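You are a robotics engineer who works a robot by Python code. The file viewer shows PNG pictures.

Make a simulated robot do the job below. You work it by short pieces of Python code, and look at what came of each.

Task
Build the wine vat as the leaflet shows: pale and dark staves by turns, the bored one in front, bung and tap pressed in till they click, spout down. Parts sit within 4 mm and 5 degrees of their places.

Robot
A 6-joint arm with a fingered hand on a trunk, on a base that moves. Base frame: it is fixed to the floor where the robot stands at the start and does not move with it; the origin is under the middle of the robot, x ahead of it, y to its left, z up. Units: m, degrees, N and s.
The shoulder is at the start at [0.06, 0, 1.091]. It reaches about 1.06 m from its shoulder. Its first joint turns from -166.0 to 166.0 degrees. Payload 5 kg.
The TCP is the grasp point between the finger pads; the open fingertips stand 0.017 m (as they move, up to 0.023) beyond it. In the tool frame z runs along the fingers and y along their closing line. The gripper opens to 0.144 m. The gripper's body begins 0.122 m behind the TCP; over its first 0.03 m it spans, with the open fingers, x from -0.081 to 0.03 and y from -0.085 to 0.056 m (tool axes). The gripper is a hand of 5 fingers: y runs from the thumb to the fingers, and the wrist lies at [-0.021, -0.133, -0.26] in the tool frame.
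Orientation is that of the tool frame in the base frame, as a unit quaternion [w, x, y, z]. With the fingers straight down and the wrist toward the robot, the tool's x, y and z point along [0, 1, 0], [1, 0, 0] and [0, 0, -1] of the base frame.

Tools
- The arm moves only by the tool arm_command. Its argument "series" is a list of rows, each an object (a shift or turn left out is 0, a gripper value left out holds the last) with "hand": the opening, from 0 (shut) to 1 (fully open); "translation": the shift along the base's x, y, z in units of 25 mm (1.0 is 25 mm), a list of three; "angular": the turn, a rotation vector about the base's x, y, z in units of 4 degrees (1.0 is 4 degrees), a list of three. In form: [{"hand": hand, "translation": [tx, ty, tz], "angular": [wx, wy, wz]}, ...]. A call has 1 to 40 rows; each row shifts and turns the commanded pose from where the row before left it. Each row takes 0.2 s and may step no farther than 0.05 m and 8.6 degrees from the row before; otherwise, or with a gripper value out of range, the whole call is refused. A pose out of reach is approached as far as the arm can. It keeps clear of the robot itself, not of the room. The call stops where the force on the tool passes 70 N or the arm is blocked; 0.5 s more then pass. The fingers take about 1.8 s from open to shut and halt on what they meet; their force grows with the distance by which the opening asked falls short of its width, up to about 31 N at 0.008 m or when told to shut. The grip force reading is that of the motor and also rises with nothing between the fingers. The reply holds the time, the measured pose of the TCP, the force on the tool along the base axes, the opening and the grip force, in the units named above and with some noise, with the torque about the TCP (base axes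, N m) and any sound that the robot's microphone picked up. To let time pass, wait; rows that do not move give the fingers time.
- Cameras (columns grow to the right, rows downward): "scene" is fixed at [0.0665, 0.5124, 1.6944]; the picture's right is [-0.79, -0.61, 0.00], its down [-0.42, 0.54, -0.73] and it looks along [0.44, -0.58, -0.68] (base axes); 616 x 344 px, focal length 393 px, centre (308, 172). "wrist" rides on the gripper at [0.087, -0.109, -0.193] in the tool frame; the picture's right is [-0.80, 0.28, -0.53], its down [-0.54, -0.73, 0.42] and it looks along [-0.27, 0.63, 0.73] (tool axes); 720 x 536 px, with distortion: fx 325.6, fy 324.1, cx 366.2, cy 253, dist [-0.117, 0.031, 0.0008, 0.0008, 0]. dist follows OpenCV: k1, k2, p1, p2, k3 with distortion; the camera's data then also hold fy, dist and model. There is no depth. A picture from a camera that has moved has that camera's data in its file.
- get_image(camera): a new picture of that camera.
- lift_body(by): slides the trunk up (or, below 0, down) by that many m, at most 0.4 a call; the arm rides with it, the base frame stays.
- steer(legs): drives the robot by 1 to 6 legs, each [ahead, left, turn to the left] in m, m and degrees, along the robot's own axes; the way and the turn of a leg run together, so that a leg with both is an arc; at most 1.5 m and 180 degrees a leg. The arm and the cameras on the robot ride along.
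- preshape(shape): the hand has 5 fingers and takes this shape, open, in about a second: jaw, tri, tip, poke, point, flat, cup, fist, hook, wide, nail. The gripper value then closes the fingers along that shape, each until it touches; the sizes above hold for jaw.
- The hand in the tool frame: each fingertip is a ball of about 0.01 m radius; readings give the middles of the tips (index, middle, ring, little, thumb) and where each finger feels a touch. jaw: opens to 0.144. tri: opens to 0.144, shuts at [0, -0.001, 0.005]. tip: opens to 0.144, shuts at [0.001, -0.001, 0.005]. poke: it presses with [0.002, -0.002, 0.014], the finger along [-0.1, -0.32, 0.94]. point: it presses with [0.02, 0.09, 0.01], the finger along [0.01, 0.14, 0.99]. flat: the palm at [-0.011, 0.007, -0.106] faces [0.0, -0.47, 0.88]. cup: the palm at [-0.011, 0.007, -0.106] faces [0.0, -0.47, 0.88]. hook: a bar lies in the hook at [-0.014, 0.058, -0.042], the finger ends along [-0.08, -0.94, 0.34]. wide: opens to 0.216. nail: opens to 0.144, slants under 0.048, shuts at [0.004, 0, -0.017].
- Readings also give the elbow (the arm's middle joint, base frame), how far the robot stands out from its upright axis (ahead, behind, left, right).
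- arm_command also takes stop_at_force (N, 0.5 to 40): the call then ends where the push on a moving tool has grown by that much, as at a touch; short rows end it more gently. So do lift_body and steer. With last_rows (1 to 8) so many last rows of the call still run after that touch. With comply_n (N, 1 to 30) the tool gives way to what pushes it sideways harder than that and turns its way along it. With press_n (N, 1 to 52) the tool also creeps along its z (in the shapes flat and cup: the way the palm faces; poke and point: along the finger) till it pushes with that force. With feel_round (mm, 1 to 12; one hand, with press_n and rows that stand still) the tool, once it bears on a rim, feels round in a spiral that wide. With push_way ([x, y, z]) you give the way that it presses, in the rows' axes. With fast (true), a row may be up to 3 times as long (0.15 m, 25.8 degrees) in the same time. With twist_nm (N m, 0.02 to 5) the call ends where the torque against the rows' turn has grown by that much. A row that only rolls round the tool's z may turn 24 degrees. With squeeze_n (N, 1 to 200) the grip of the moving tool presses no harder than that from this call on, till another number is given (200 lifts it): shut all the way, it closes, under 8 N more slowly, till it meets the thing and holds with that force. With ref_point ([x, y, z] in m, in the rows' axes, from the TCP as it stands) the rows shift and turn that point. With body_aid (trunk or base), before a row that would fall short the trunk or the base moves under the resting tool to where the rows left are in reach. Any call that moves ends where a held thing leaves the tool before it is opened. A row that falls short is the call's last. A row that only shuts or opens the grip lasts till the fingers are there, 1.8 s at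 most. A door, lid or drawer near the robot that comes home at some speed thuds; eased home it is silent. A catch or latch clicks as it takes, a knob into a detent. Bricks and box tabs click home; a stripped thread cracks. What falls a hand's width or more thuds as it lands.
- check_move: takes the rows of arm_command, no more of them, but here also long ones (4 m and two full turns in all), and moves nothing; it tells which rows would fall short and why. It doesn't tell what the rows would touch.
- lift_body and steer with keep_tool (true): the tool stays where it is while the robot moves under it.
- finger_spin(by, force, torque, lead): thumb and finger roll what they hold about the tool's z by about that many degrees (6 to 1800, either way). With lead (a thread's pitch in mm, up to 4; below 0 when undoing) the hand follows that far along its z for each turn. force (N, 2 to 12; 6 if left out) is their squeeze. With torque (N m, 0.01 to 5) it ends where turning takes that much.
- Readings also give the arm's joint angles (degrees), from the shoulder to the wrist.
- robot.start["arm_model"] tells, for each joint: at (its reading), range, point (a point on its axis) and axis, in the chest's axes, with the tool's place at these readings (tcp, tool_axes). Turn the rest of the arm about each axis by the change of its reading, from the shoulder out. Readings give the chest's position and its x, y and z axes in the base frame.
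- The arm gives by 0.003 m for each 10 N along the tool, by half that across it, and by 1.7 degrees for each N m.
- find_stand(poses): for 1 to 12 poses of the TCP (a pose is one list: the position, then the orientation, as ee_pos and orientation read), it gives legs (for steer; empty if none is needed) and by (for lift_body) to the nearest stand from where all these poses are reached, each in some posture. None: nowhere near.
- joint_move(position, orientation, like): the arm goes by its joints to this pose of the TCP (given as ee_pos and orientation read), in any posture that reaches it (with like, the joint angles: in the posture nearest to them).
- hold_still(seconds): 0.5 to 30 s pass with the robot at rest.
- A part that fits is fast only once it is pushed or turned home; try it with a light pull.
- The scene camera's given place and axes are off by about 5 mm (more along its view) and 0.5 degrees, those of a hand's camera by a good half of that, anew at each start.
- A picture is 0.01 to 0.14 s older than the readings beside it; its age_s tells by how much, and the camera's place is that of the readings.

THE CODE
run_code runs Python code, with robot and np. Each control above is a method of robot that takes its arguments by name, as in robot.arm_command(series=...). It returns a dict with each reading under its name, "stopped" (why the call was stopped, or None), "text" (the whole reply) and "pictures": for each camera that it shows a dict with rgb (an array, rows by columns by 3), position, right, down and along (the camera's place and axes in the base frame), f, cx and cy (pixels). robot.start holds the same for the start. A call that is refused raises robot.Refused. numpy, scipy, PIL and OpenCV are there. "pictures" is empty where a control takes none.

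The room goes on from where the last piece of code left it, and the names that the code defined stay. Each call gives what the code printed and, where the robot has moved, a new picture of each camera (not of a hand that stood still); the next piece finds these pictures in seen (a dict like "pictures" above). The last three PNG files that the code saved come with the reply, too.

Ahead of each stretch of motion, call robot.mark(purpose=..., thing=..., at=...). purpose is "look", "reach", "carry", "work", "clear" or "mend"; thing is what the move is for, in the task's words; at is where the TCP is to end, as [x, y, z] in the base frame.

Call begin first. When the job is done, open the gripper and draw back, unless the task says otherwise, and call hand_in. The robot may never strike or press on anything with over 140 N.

Request:
begin()

```text
The code runs in /workdir/runs/start0.
clock: 0.0
ee_pos: [0.0717, -0.4503, 1.0737]
orientation: [0.0, 0.707, 0.707, 0.001]
contact_force: [0.0, -0.2, -0.2]
ft_torque: [0.0, -0.01, 0.02]
gripper_width: 0.1438
finger_force: 0.1
shape: jaw
fingertips: [[0.0089, 0.081, 0.0049], [-0.0165, 0.0819, 0.0065], [-0.0383, 0.0835, -0.0003], [-0.0612, 0.0803, -0.0266], [0.0001, -0.0829, 0.0034]]
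joint angles: [104.4, 7.8, 0.0, 102.0, 5.5, 99.3, -143.7]
elbow: [0.0385, -0.083, 1.4357]
trunk travel left (down, up): [-0.5, 0.09]
robot x, y, heading: [-0.0027, -0.0021, -0.2]
stands out: [0.319, 0.319, 0.319, 0.539]
chest position: [-0.0009, -0.0023, 1.0904]
chest axes: [[1.0, 0.0, 0.0006], [0.0, 1.0, 0.0008], [-0.0006, -0.0008, 1.0]]
at 0 s; pictures: scene, wrist
```

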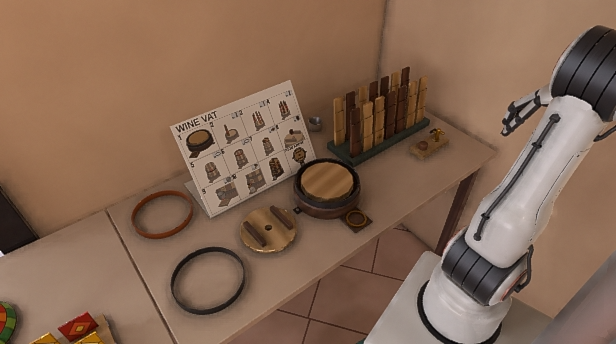

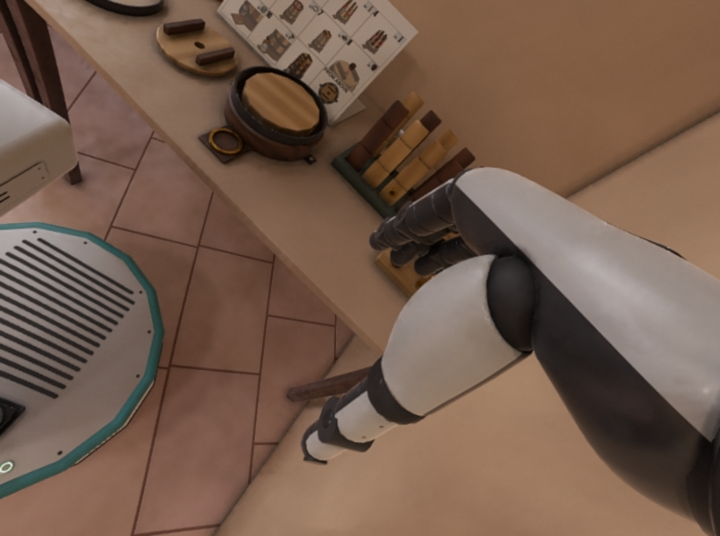

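```python
from PIL import Image
import cv2
print(robot.start.keys())
for k,v in robot.start.items():
    if k not in ('pictures','text'): print(k, v)
for c,p in robot.start['pictures'].items():
    print(c, {k:v for k,v in p.items() if k!='rgb'})
p=robot.start['pictures']['scene']
im=Image.fromarray(p['rgb'])
im.crop((160,70,330,230)).resize((1360,1280),Image.LANCZOS).save('a.png')
im.crop((280,50,470,240)).resize((1330,1330),Image.LANCZOS).save('b.png')
p=robot.start['pictures']['wrist']
im=Image.fromarray(p['rgb'])
im.crop((140,0,500,300)).resize((1440,1200),Image.LANCZOS).save('c.png')
```

```text
dict_keys(['stopped', 'text', 'clock', 'ee_pos', 'orientation', 'contact_force', 'ft_torque', 'gripper_width', 'finger_force', 'shape', 'fingertips', 'joint angles', 'elbow', 'trunk travel left (down, up)', 'robot x, y, heading', 'stands out', 'chest position', 'chest axes', 'pictures', 'arm_model'])
stopped None
clock 0.0
ee_pos [0.0717, -0.4503, 1.0737]
orientation [0.0, 0.707, 0.707, 0.001]
contact_force [0.0, -0.2, -0.2]
ft_torque [0.0, -0.01, 0.02]
gripper_width 0.1438
finger_force 0.1
shape jaw
fingertips [[0.0089, 0.081, 0.0049], [-0.0165, 0.0819, 0.0065], [-0.0383, 0.0835, -0.0003], [-0.0612, 0.0803, -0.0266], [0.0001, -0.0829, 0.0034]]
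joint angles [104.4, 7.8, 0.0, 102.0, 5.5, 99.3, -143.7]
elbow [0.0385, -0.083, 1.4357]
trunk travel left (down, up) [-0.5, 0.09]
robot x, y, heading [-0.0027, -0.0021, -0.2]
stands out [0.319, 0.319, 0.319, 0.539]
chest position [-0.0009, -0.0023, 1.0904]
chest axes [[1.0, 0.0, 0.0006], [0.0, 1.0, 0.0008], [-0.0006, -0.0008, 1.0]]
arm_model {'at': [104.42, 7.83, 0.0, 101.95, 5.52, 99.28, -143.69], 'range': [[-164.0, 164.0], [-84.0, 118.0], [0.0, 0.0], [2.0, 147.0], [-164.0, 164.0], [-164.0, 164.0], [-172.0, 172.0]], 'point': [[0.0605, 0.0008, -0.1714], [0.0606, 0.0009, 0.0002], [0.0571, -0.013, 0.1054], [0.0392, -0.083, 0.3454], [0.0051, -0.2155, 0.3379], [-0.0604, -0.4698, 0.2438], [-0.0183, -0.4699, 0.1878]], 'axis': [[-0.0006, -0.0008, -1.0], [0.9685, -0.2491, -0.0003], [0.0, 0.0, 0.0], [0.9685, -0.2491, -0.0003], [-0.2346, -0.9116, -0.3375], [0.7104, -0.6979, -0.0908], [0.6013, -0.0006, -0.799]], 'slides': [False, False, False, False, False, False, False], 'tcp': [0.0728, -0.4487, -0.0165], 'tool_axes': [[0.0001, 1.0, -0.0007], [1.0, -0.0001, -0.0006], [-0.0006, -0.0007, -1.0]]}
scene {'position': array([0.0665, 0.5124, 1.6944]), 'right': array([-0.7947, -0.607 ,  0.    ]), 'down': array([-0.4151,  0.5434, -0.7296]), 'along': array([ 0.4429, -0.5798, -0.6838]), 'f': 392.7, 'cx': 308.0, 'cy': 172.0, 'age_s': 0.067}
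wrist {'position': array([-0.0382, -0.3633,  1.2677]), 'right': array([ 0.284 , -0.7966,  0.5336]), 'down': array([-0.7261, -0.5421, -0.423 ]), 'along': array([ 0.6263, -0.2673, -0.7324]), 'f': 325.6, 'cx': 366.2, 'cy': 253.0, 'fy': 324.1, 'dist': array([-0.117 ,  0.031 ,  0.0008,  0.0008,  0.    ]), 'model': 'radial', 'age_s': 0.03}
at 0 s; pictures: a.png, b.png, c.png
```

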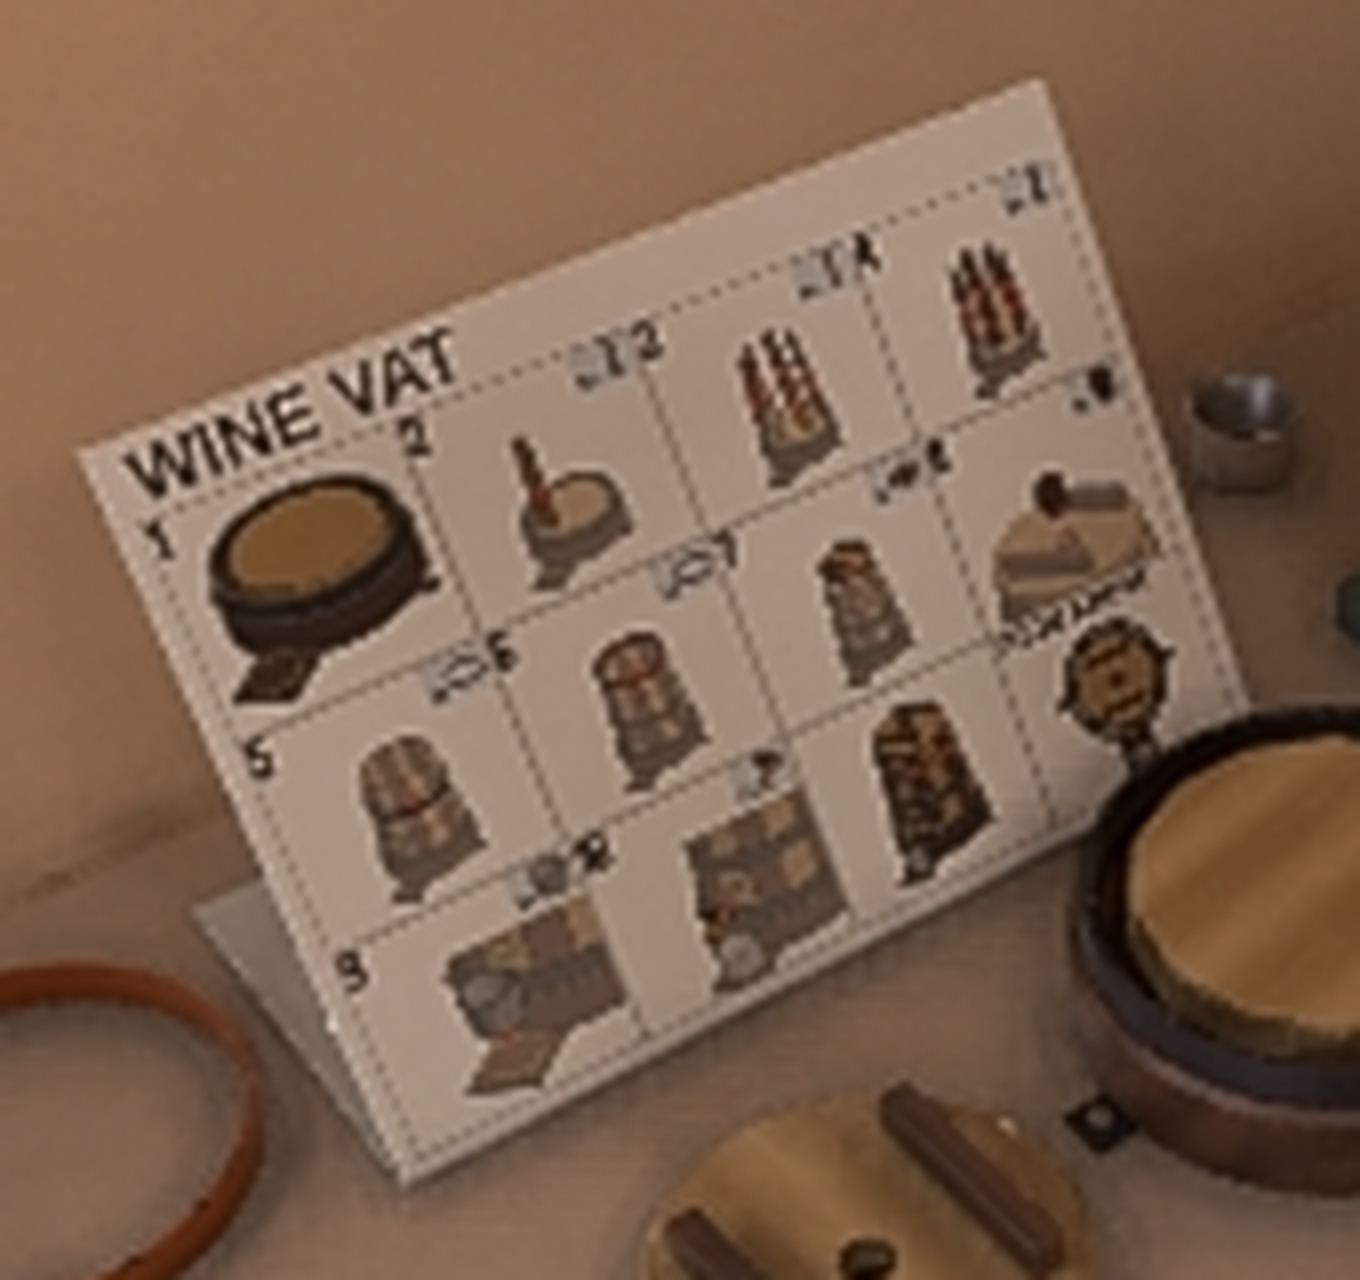

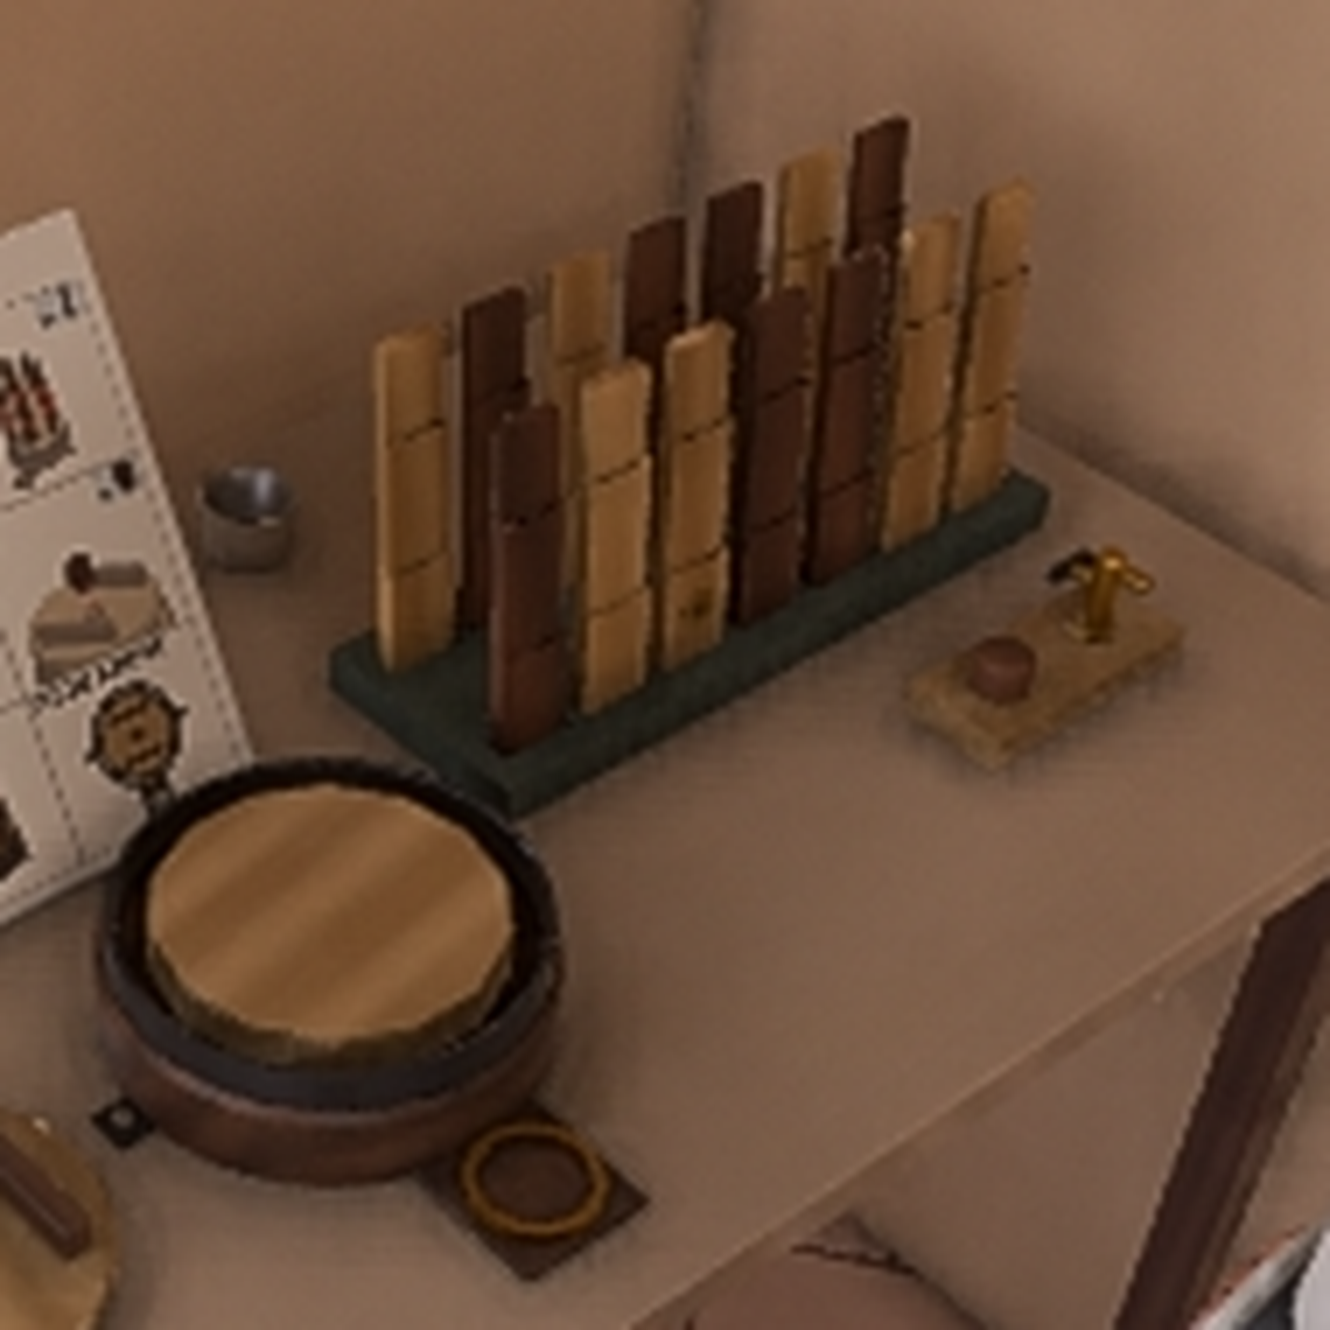

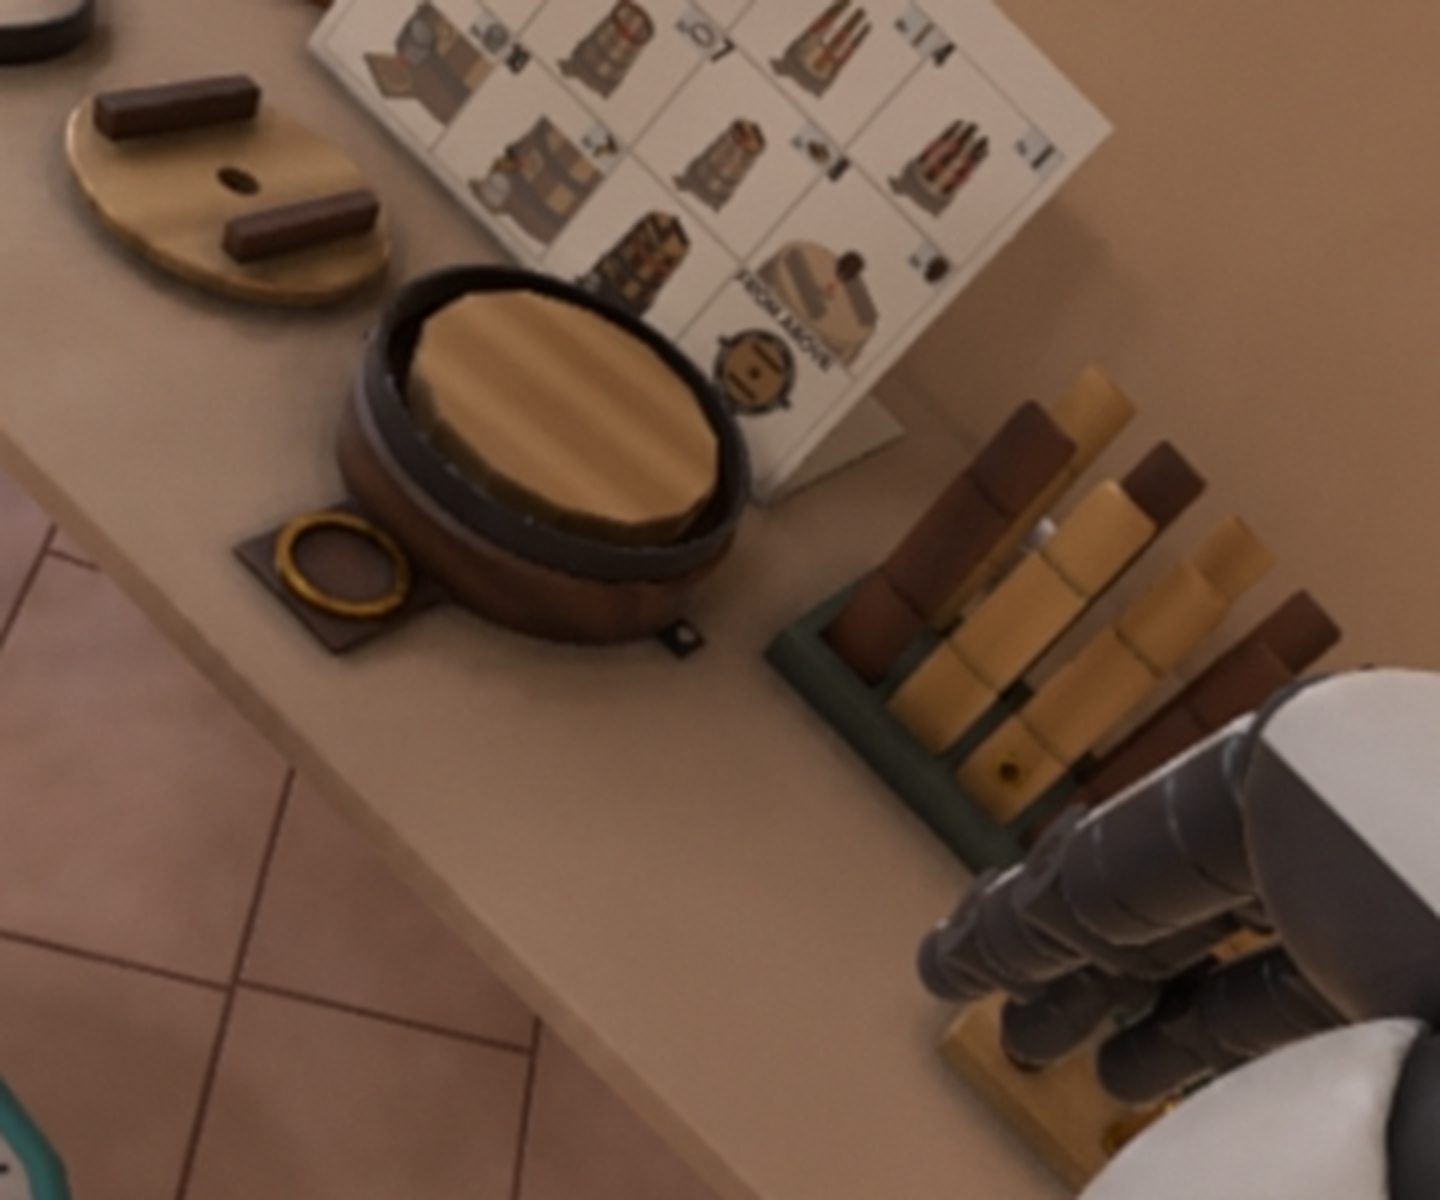

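```python
import numpy as np, cv2, pickle, os
from PIL import Image, ImageDraw
from scipy.spatial.transform import Rotation as Rot
from scipy.optimize import least_squares
np.set_printoptions(precision=4, suppress=True, linewidth=160)
def camR(p):
    M=np.array([p['right'],p['down'],p['along']],float)
    u,s,vt=np.linalg.svd(M); return u@vt
def KD(p):
    K=np.array([[p['f'],0,p['cx']],[0,p.get('fy',p['f']),p['cy']],[0,0,1.]])
    D=np.array(p.get('dist',np.zeros(5)),float)
    return K,D
def proj(p,X):
    X=np.atleast_2d(np.array(X,float))
    c=(X-np.array(p['position']))@camR(p).T
    K,D=KD(p)
    x=c[:,0]/c[:,2]; y=c[:,1]/c[:,2]; r2=x*x+y*y
    k=1+D[0]*r2+D[1]*r2*r2+D[4]*r2**3
    xd=x*k+2*D[2]*x*y+D[3]*(r2+2*x*x); yd=y*k+D[2]*(r2+2*y*y)+2*D[3]*x*y
    return np.stack([K[0,0]*xd+K[0,2],K[1,1]*yd+K[1,2]],1)
def ray(p,uv):
    K,D=KD(p)
    n=cv2.undistortPointsIter(np.array(uv,float).reshape(-1,1,2),K,D,None,None,(3,50,1e-9)).reshape(-1,2)
    d=np.c_[n,np.ones(len(n))]@camR(p)
    d/=np.linalg.norm(d,axis=1)[:,None]
    return d if np.ndim(uv)>1 else d[0]
def onz(p,uv,z):
    d=np.atleast_2d(ray(p,uv)); o=np.array(p['position'])
    X=o+d*((z-o[2])/d[:,2])[:,None]
    return X if np.ndim(uv)>1 else X[0]
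def tri(obs):
    A=np.zeros((3,3));b=np.zeros(3)
    for p,uv in obs:
        d=ray(p,uv);M=np.eye(3)-np.outer(d,d);A+=M;b+=M@np.array(p['position'])
    X=np.linalg.solve(A,b)
    return X,[np.round(proj(p,X)[0]-uv,1) for p,uv in obs]
def avg(cam,n=6):
    ps=[robot.get_image(camera=cam)['pictures'][cam] for _ in range(n)]
    q=dict(ps[-1]); q['rgb']=np.mean([p['rgb'].astype(float) for p in ps],0).round().astype(np.uint8)
    for k in ('position','right','down','along'): q[k]=np.mean([p[k] for p in ps],0)
    return q
def crop(p,box,s,name,pts=None,gain=1.0,grid=None,lines=None,gamma=1.0):
    x0,y0,x1,y1=box
    a=p['rgb'].astype(float)
    a=np.clip(255*(a*gain/255)**gamma,0,255).astype(np.uint8)
    im=Image.fromarray(a).crop(box).resize((int((x1-x0)*s),int((y1-y0)*s)),Image.BICUBIC)
    d=ImageDraw.Draw(im)
    f=lambda u,v:((u+.5-x0)*s,(v+.5-y0)*s)
    if grid:
        for u in range((x0//grid+1)*grid,x1,grid):
            x,_=f(u,0); d.line([x,0,x,8],fill=(0,255,255)); d.text((x+2,8),str(u),fill=(0,255,255))
        for v in range((y0//grid+1)*grid,y1,grid):
            _,y=f(0,v); d.line([0,y,8,y],fill=(0,255,255)); d.text((10,y-5),str(v),fill=(0,255,255))
        for u in range((x0//grid+1)*grid,x1,grid):
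            for v in range((y0//grid+1)*grid,y1,grid):
                x,y=f(u,v); d.ellipse([x-1,y-1,x+1,y+1],fill=(0,255,255))
    if pts is not None:
        for u,v in pts:
            x,y=f(u,v); d.ellipse([x-2,y-2,x+2,y+2],fill=(0,255,0))
    if lines is not None:
        for L in lines:
            d.line([f(u,v) for u,v in L],fill=(0,255,0),width=1)
    im.save(name)
S0=avg('scene',10); W0=avg('wrist',6)
r=robot.get_image(camera='scene'); print(r['text'])
def sb(x,y): return (280+x/7-.5,50+y/7-.5)
def wc(x,y): return (140+x/4-.5,y/4-.5)
def sa(x,y): return (160+x/8-.5,70+y/8-.5)
for n,a,b in [('tray L',sb(530,1280),wc(235,548)),('tray R',sb(648,1198),wc(338,655)),('ring',sb(535,1178),wc(343,563)),('disc',sb(330,912),wc(565,410)),('leaf TR',sa(1040,78),wc(1113,128)),('leaf BL',sa(405,1185),wc(310,42)),('lid hole',sa(866,1258),wc(238,181)),('bore',sb(697,607),wc(1010,770)),('rack corner',sb(513,815),wc(765,655)),('st top',sb(522,410),wc(1052,422)),('st top b',sb(410,335),wc(1112,385))]:
    print(n,*tri([(S0,a),(W0,b)]))
crop(S0,(120,40,480,330),4,'a.png',gain=1.3,grid=20)
```

```text
taken
tray L [ 0.3958 -0.1496  0.768 ] [array([0.1, 0.2]), array([ 0.4, -0.2])]
tray R [ 0.3783 -0.2183  0.7676] [array([0.2, 0.5]), array([ 0.8, -0.5])]
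ring [ 0.4202 -0.1915  0.7763] [array([0.2, 0.5]), array([ 0.7, -0.5])]
disc [ 0.5555 -0.226   0.8276] [array([0.3, 1.2]), array([ 1.5, -0.9])]
leaf TR [ 0.8172 -0.3695  1.029 ] [array([-0. ,  0.4]), array([ 0.6, -0.3])]
leaf BL [0.7787 0.0733 0.7721] [array([-0.1, -0.3]), array([-0.3,  0.2])]
lid hole [0.6058 0.0011 0.7834] [array([0.2, 0.5]), array([ 0.6, -0.4])]
bore [ 0.5421 -0.5322  0.8198] [array([0.1, 0.5]), array([ 0.8, -0.4])]
rack corner [ 0.555  -0.3853  0.7721] [array([0.2, 1. ]), array([ 1.3, -0.8])]
st top [ 0.5984 -0.4309  0.9697] [array([-0.,  1.]), array([ 1.5, -0.8])]
st top b [ 0.6748 -0.4505  0.9717] [array([-0. ,  0.8]), array([ 1.2, -0.6])]
at 0 s; pictures: a.png
```

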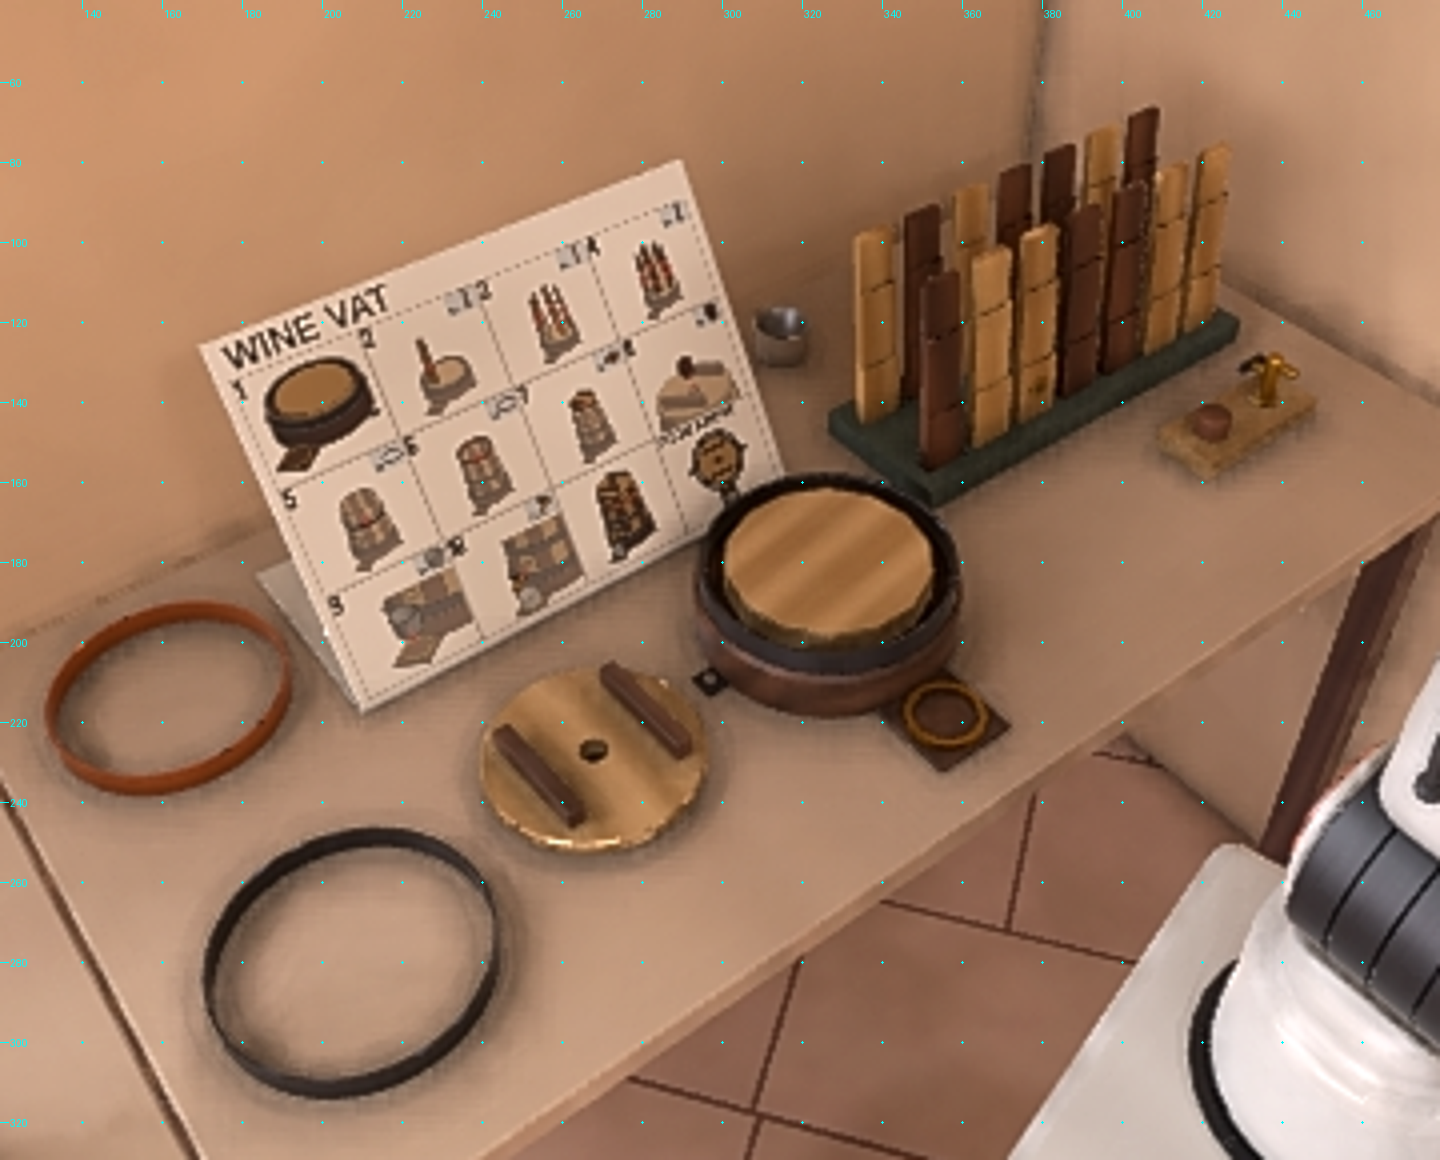

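```python
def ortho(p,xr,yr,z,res,name=None,gain=1.3,grid=0.05):
    xs=np.arange(xr[1],xr[0],-res); ys=np.arange(yr[1],yr[0],-res)
    Y,X=np.meshgrid(ys,xs)
    uv=proj(p,np.c_[X.ravel(),Y.ravel(),np.full(X.size,z)]).reshape(X.shape+(2,)).astype(np.float32)
    a=cv2.remap(p['rgb'],uv[...,0],uv[...,1],cv2.INTER_CUBIC)
    im=Image.fromarray(np.clip(a*gain,0,255).astype(np.uint8)); d=ImageDraw.Draw(im)
    if grid:
        for x in np.arange(np.ceil(xr[0]/grid)*grid,xr[1],grid):
            d.text((2,(xr[1]-x)/res-5),'%.2f'%x,fill=(0,255,255))
            for y in np.arange(np.ceil(yr[0]/grid)*grid,yr[1],grid):
                u,v=(yr[1]-y)/res,(xr[1]-x)/res; d.ellipse([u-1,v-1,u+1,v+1],fill=(0,255,255))
        for y in np.arange(np.ceil(yr[0]/grid)*grid,yr[1],grid): d.text(((yr[1]-y)/res-12,2),'%.2f'%y,fill=(0,255,255))
    if name: im.save(name)
    return im
ortho(S0,(0.25,1.1),(-1.0,0.5),0.765,0.001,'a.png')
AM=robot.start['arm_model']
JI=[0,1,3,4,5,6]
def fk(q,chest):
    # q: 7 angles
    T=np.eye(4); pts=[]
    for i in range(7):
        pts.append((T@np.r_[AM['point'][i],1])[:3]+chest)
        if i==2: continue
        a=np.array(AM['axis'][i]);a/=np.linalg.norm(a);c=np.array(AM['point'][i])
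        R=Rot.from_rotvec(a*np.radians(q[i]-AM['at'][i])).as_matrix()
        M=np.eye(4);M[:3,:3]=R;M[:3,3]=c-R@c;T=T@M
    P=(T@np.r_[AM['tcp'],1])[:3]+chest
    R=T[:3,:3]@np.array(AM['tool_axes']).T
    return P,R,np.array(pts)
def ik(P,R,q0,chest):
    def f(x):
        q=np.zeros(7);q[JI]=x
        p,r,_=fk(q,chest)
        return np.r_[(p-P),0.3*Rot.from_matrix(r@R.T).as_rotvec()]
    s=least_squares(f,np.array(q0)[JI],x_scale=50)
    q=np.zeros(7);q[JI]=s.x
    return q,np.linalg.norm(s.fun)
R0=np.array([[0,1,0],[1,0,0],[0,0,-1.]])
def Rz(a): return Rot.from_euler('z',a,degrees=True).as_matrix()
def Ry(a): return Rot.from_euler('y',a,degrees=True).as_matrix()
def Rx(a): return Rot.from_euler('x',a,degrees=True).as_matrix()
def quat(R):
    q=Rot.from_matrix(R).as_quat(); return [q[3],q[0],q[1],q[2]]
def q2R(q): return Rot.from_quat([q[1],q[2],q[3],q[0]]).as_matrix()
chest=np.array(robot.start['chest position'])
q=np.array(robot.start['joint angles'])
print(fk(q,chest))
q,e=ik(np.array([0.3,-0.4,1.05]),R0,q,chest); print(q,e)
qa,e=ik(np.array([0.5,-0.21,1.0]),Rz(-14)@R0,q,chest); print(qa,e)
for sg in (1,-1):
    q=qa
    for k in range(0,8):
        th=-14+sg*k*360/14
        P=np.array([0.555,-0.226,1.0])-0.07*Rz(th)[:,0]
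        q,e=ik(P,Rz(th)@R0,q,chest); print(round(th),q.round(0),round(e,4))
```

```text
(array([ 0.0721, -0.4506,  1.0738]), array([[-0.0005,  1.    , -0.0006],
       [ 1.    ,  0.0005, -0.0001],
       [-0.0001, -0.0006, -1.    ]]), array([[ 0.0596, -0.0015,  0.919 ],
       [ 0.0597, -0.0014,  1.0906],
       [ 0.0562, -0.0152,  1.1958],
       [ 0.0384, -0.0851,  1.4358],
       [ 0.0043, -0.2176,  1.4283],
       [-0.0611, -0.4719,  1.3341],
       [-0.019 , -0.472 ,  1.2781]]))
[  75.7296    0.7398    0.      113.6715   20.8082   73.3852 -114.9385] 2.7906014405230036e-09
[ 32.8257  -6.9471   0.     129.2743  20.5275  28.6257 -48.0645] 4.145862291629594e-10
-14 [ 34.  -9.   0. 131.  21.  29. -50.] 0.0
12 [ 44.   1.   0. 121.  31.  52. -98.] 0.0
37 [  46.   14.    0.  105.   21.   75. -125.] 0.0
63 [  45.   28.    0.   85.    6.   98. -148.] 0.0
89 [  40.   41.    0.   64.  -14.  122. -173.] 0.0
115 [  34.   54.    0.   43.  -44.  153. -209.] 0.0
140 [  27.   57.    0.   37.  -81.  180. -255.] 0.0133
166 [  20.   56.    0.   39.  -94.  180. -277.] 0.0125
-14 [ 34.  -9.   0. 131.  21.  29. -50.] 0.0
-40 [ 19. -10.   0. 132. -37.  30.  36.] 0.0
-65 [  7.  -2.   0. 124. -59.  54.  73.] 0.0
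-91 [  3.  11.   0. 109. -63.  78.  86.] 0.0
-117 [  3.  24.   0.  91. -65. 100.  92.] 0.0
-143 [  7.  37.   0.  70. -68. 123.  94.] 0.0
-168 [ 13.  50.   0.  49. -80. 152.  89.] 0.0
-194 [ 20.  56.   0.  39. -94. 180.  83.] 0.0125
at 0 s; pictures: a.png
```

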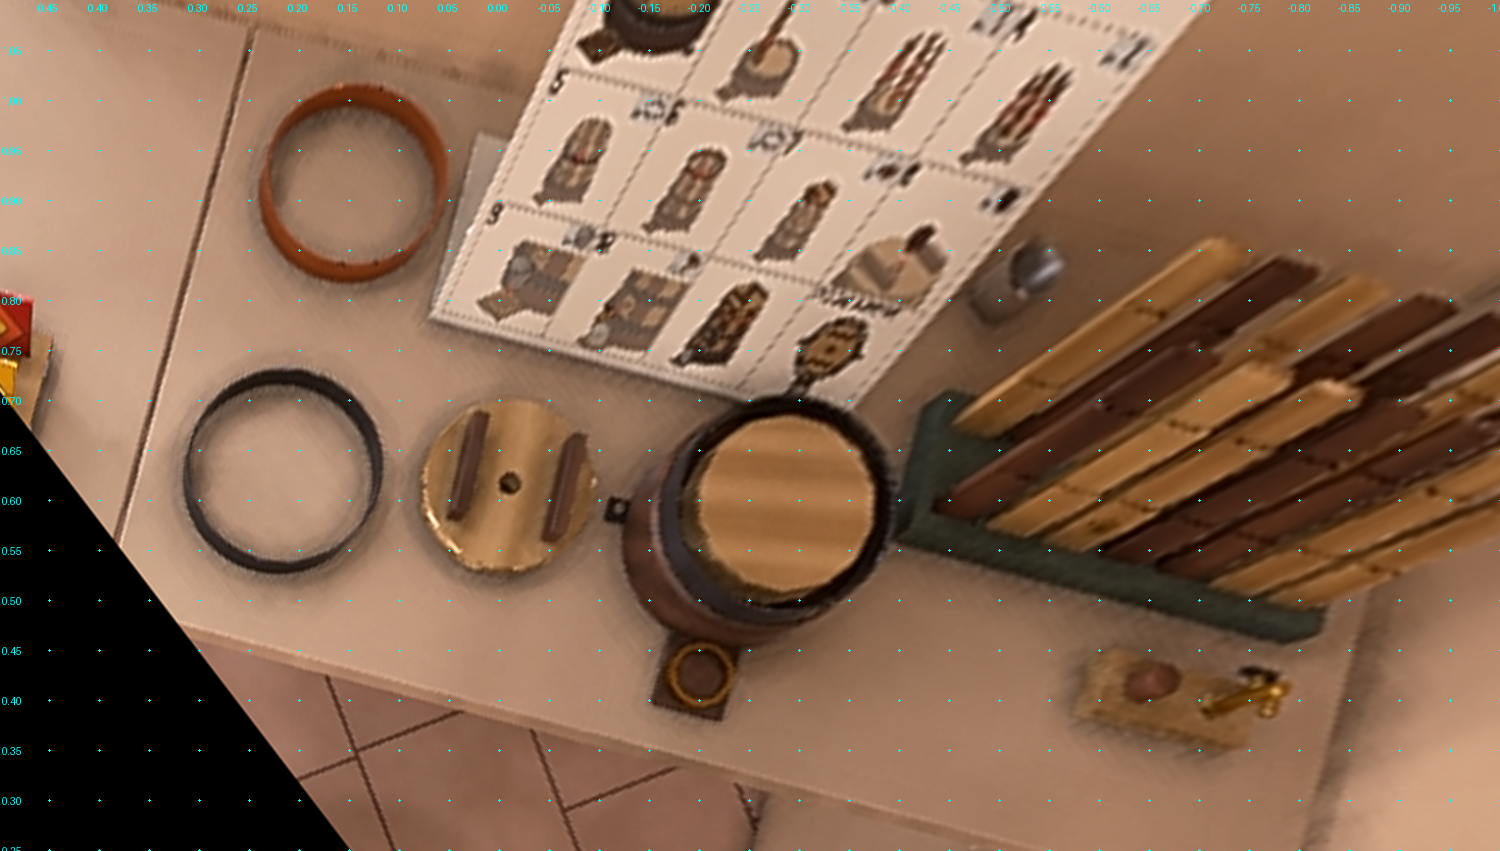

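```python
crop(S0,(340,190,616,344),5,'a.png',gain=1.2,grid=20)
crop(W0,(0,0,360,536),2.5,'b.png',gain=1.2,grid=40)
print(onz(S0,[(170,125.5),(289.5,79.5)],1.029), onz(S0,[(210,217.5),(184,183)],0.768))
for uv in [(120,344),(240,329),(479,164)]: print(onz(S0,uv,0.766))
```

```text
[[ 0.9256  0.0325  1.029 ]
 [ 0.8179 -0.3704  1.029 ]] [[0.7816 0.0719 0.768 ]
 [0.9639 0.0218 0.768 ]]
[0.6601 0.465  0.766 ]
[0.461  0.2674 0.766 ]
[ 0.2127 -0.6745  0.766 ]
at 0 s; pictures: a.png, b.png
```

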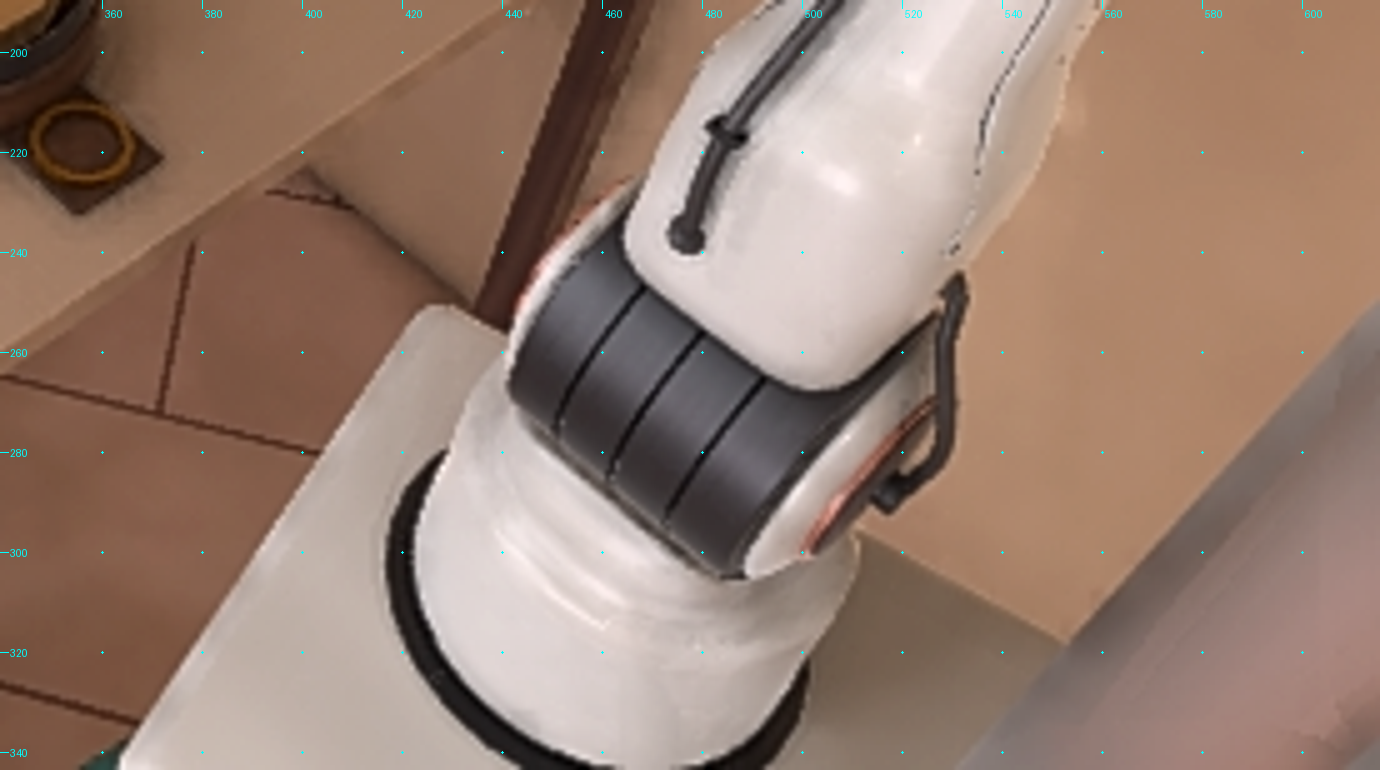

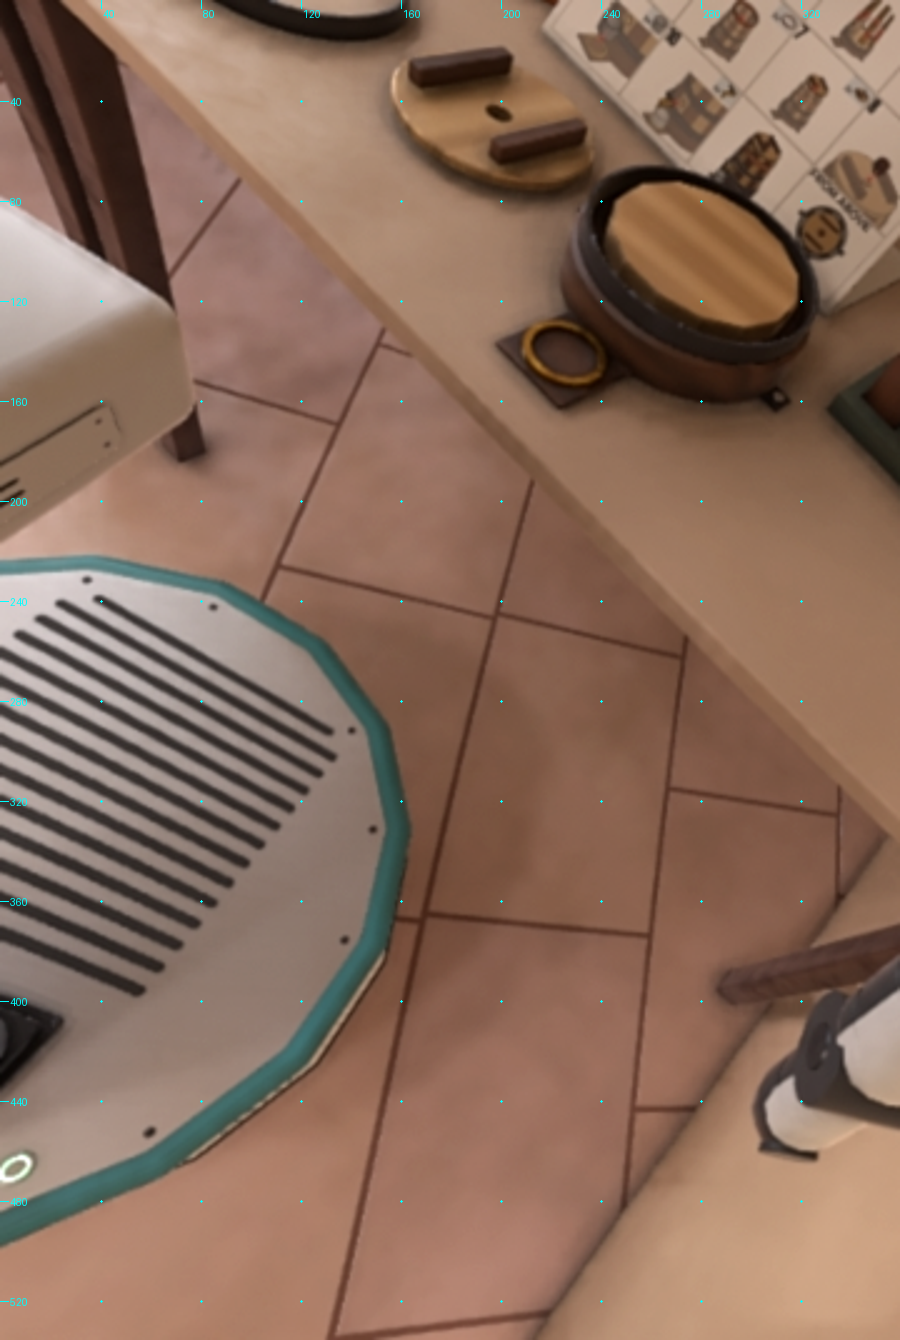

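```python
print(tri([(S0,(425,251)),(W0,(68,121))]), tri([(S0,(425,251)),(W0,(68,121))])[0])
TH=-14.7; C=np.array([0.555,-0.226,0])
def T2B(u,v,z): return C+Rz(TH)@np.array([u,v,z])
def B2T(X): return (np.array(X)-C)@Rz(TH)
rng=np.array(AM['range'])
def ikstand(P,R,q0,st):
    # st: x,y,heading,lift
    Rb=Rz(st[2]); Pl=Rb.T@(P-np.array([st[0],st[1],0]))
    return ik(Pl,Rb.T@R,q0,np.array([0,0,1.0904+st[3]]))
def margin(q): return min(min(q[i]-rng[i,0],rng[i,1]-q[i]) for i in JI)
def test(u,v,lift,verbose=False):
    b=T2B(u,v,0); st=(b[0],b[1],TH,lift)
    q0=np.array([0,0,0,120,10,40,-30.]); out=[]
    qf,e=ikstand(T2B(-0.07,0,1.0),Rz(TH)@Ry(4)@R0,q0,st)
    for sg in (1,-1):
        q=qf
        for k in range(0,8 if sg<0 else 7):
            th=TH+sg*k*360/14
            for z in (1.03,0.98):
                P=T2B(0,0,z)-0.075*Rz(th)[:,0]
                q,e=ikstand(P,Rz(th)@Ry(4)@R0,q,st); out.append((sg*k,z,q,e,margin(q)))
    q=qf
    for uu in (0.088,0.167):
        for vv in (-0.19,-0.53):
            for z in (0.96,1.02):
                q,e=ikstand(T2B(uu,vv,z),Rz(TH)@R0,q,st); out.append(((uu,vv),z,q,e,margin(q)))
    if verbose:
        for o in out: print(o[0],o[1],o[2].round(0),round(o[3],4),round(o[4]))
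    return out
for u,v,l in [(-0.5,-0.15,0.06),(-0.47,-0.2,0.06)]:
    print(u,v,l); test(u,v,l,True)
```

```text
(array([ 0.182 , -0.1026,  0.91  ]), [array([0.1, 0.1]), array([ 0.3, -0.1])]) [ 0.182  -0.1026  0.91  ]
-0.5 -0.15 0.06
0 1.03 [-27. -20.   0. 144. -39.  34.  42.] 0.0 3
0 0.98 [-27. -13.   0. 147. -49.  25.  57.] 0.0 0
1 1.03 [-10. -19.   0. 144.  13.  29. -40.] 0.0 3
1 0.98 [-10. -13.   0. 147.  27.  19. -49.] 0.0 0
2 1.03 [  2.  -9.   0. 135.  29.  48. -95.] 0.0 12
2 0.98 [   2.   -4.    0.  138.   39.   41. -103.] 0.0 9
3 1.03 [   6.    4.    0.  121.   21.   68. -124.] 0.0 26
3 0.98 [   6.    8.    0.  124.   27.   61. -128.] 0.0 23
4 1.03 [   4.   16.    0.  106.    9.   86. -146.] 0.0 26
4 0.98 [   4.   20.    0.  108.   12.   79. -147.] 0.0 25
5 1.03 [  -1.   26.    0.   91.   -6.  102. -167.] 0.0 5
5 0.98 [  -1.   30.    0.   93.   -3.   95. -166.] 0.0 6
6 1.03 [  -8.   34.    0.   78.  -22.  117. -189.] 0.0 -17
6 0.98 [  -8.   37.    0.   81.  -18.  110. -186.] 0.0 -14
0 1.03 [-27. -20.   0. 144. -39.  34.  42.] 0.0 3
0 0.98 [-27. -13.   0. 147. -49.  25.  57.] 0.0 0
-1 1.03 [-39. -10.   0. 135. -57.  55.  78.] 0.0 12
-1 0.98 [-39.  -4.   0. 138. -61.  48.  88.] 0.0 9
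-2 1.03 [-43.   3.   0. 122. -58.  75.  93.] 0.0 25
-2 0.98 [-43.   8.   0. 125. -58.  68. 101.] 0.0 22
-3 1.03 [-41.  15.   0. 107. -57.  92. 102.] 0.0 40
-3 0.98 [-41.  19.   0. 109. -55.  85. 109.] 0.0 38
-4 1.03 [-36.  26.   0.  91. -55. 108. 110.] 0.0 56
-4 0.98 [-36.  29.   0.  94. -52. 101. 116.] 0.0 53
-5 1.03 [-30.  34.   0.  79. -53. 122. 118.] 0.0 42
-5 0.98 [-30.  37.   0.  81. -49. 113. 124.] 0.0 48
-6 1.03 [-23.  39.   0.  71. -48. 129. 130.] 0.0 35
-6 0.98 [-23.  42.   0.  74. -43. 121. 136.] 0.0 36
-7 1.03 [-15.  39.   0.  71. -37. 128. 149.] 0.0 23
-7 0.98 [-15.  42.   0.  74. -32. 119. 153.] 0.0 19
(0.088, -0.19) 0.96 [   9.    9.    0.  129. -136.  -10.  134.] 0.0 18
(0.088, -0.19) 1.02 [   9.    2.    0.  126. -155.  -19.  158.] 0.0 9
(0.088, -0.53) 0.96 [  46.   30.    0.   97. -121.  -41.  109.] 0.0 43
(0.088, -0.53) 1.02 [  46.   26.    0.   94. -126.  -47.  118.] 0.0 38
(0.167, -0.19) 0.96 [   8.   19.    0.  114. -152.  -13.  153.] 0.0 12
(0.167, -0.19) 1.02 [   8.   13.    0.  112. -160.  -21.  166.] 0.0 4
(0.167, -0.53) 0.96 [  40.   39.    0.   83. -127.  -42.  121.] 0.0 37
(0.167, -0.53) 1.02 [  40.   35.    0.   81. -131.  -48.  129.] 0.0 33
-0.47 -0.2 0.06
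0 1.03 [-39. -19.   0. 143. -47.  40.  56.] 0.0 4
0 0.98 [-39. -13.   0. 147. -56.  32.  70.] 0.0 0
1 1.03 [-21. -22.   0. 146.  -1.  27. -16.] 0.0 1
1 0.98 [-21. -16.   0. 149.   6.  16. -17.] 0.0 -2
2 1.03 [ -7. -14.   0. 139.  29.  43. -84.] 0.0 8
2 0.98 [ -7.  -8.   0. 142.  40.  35. -93.] 0.0 5
3 1.03 [  -1.   -1.    0.  127.   24.   63. -118.] 0.0 20
3 0.98 [  -1.    4.    0.  129.   31.   56. -122.] 0.0 18
4 1.03 [  -2.   11.    0.  112.   12.   81. -140.] 0.0 32
4 0.98 [  -2.   15.    0.  114.   17.   74. -142.] 0.0 30
5 1.03 [  -7.   22.    0.   97.   -2.   97. -161.] 0.0 11
5 0.98 [  -7.   26.    0.   99.    2.   90. -161.] 0.0 11
6 1.03 [ -13.   31.    0.   84.  -17.  113. -182.] 0.0 -10
6 0.98 [ -13.   34.    0.   86.  -13.  105. -180.] 0.0 -8
0 1.03 [-39. -19.   0. 143. -47.  40.  56.] 0.0 4
0 0.98 [-39. -13.   0. 147. -56.  32.  70.] 0.0 0
-1 1.03 [-49.  -8.   0. 133. -58.  62.  83.] 0.0 14
-1 0.98 [-49.  -2.   0. 136. -61.  54.  93.] 0.0 11
-2 1.03 [-51.   5.   0. 119. -58.  80.  97.] 0.0 28
-2 0.98 [-51.  10.   0. 122. -57.  73. 104.] 0.0 25
-3 1.03 [-48.  17.   0. 104. -56.  96. 105.] 0.0 43
-3 0.98 [-48.  21.   0. 106. -54.  89. 111.] 0.0 41
-4 1.03 [-42.  27.   0.  90. -54. 111. 113.] 0.0 53
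-4 0.98 [-42.  30.   0.  92. -51. 104. 118.] 0.0 54
-5 1.03 [-35.  34.   0.  78. -52. 123. 122.] 0.0 41
-5 0.98 [-35.  37.   0.  81. -47. 115. 128.] 0.0 44
-6 1.03 [-28.  38.   0.  73. -45. 128. 136.] 0.0 36
-6 0.98 [-28.  41.   0.  76. -40. 120. 141.] 0.0 31
-7 1.03 [-20.  36.   0.  75. -32. 124. 156.] 0.0 16
-7 0.98 [-20.  39.   0.  77. -28. 116. 159.] 0.0 13
(0.088, -0.19) 0.96 [   2.    4.    0.  135. -164.   -6.  165.] 0.0 0
(0.088, -0.19) 1.02 [   2.   -3.    0.  132. -171.  -17.  178.] 0.0 -7
(0.088, -0.53) 0.96 [  44.   23.    0.  109. -316.   37.  264.] 0.0 -152
(0.088, -0.53) 1.02 [  44.   18.    0.  106. -326.   42.  273.] 0.0 -162
(0.167, -0.19) 0.96 [   2.   14.    0.  121. -355.    9.  349.] 0.0 -191
(0.167, -0.19) 1.02 [   2.    9.    0.  118. -361.   19.  351.] 0.0 -197
(0.167, -0.53) 0.96 [  38.   31.    0.   96. -323.   36.  276.] 0.0 -159
(0.167, -0.53) 1.02 [  38.   26.    0.   94. -331.   42.  283.] 0.0 -167
at 0 s; pictures: none, as the robot has not moved
```

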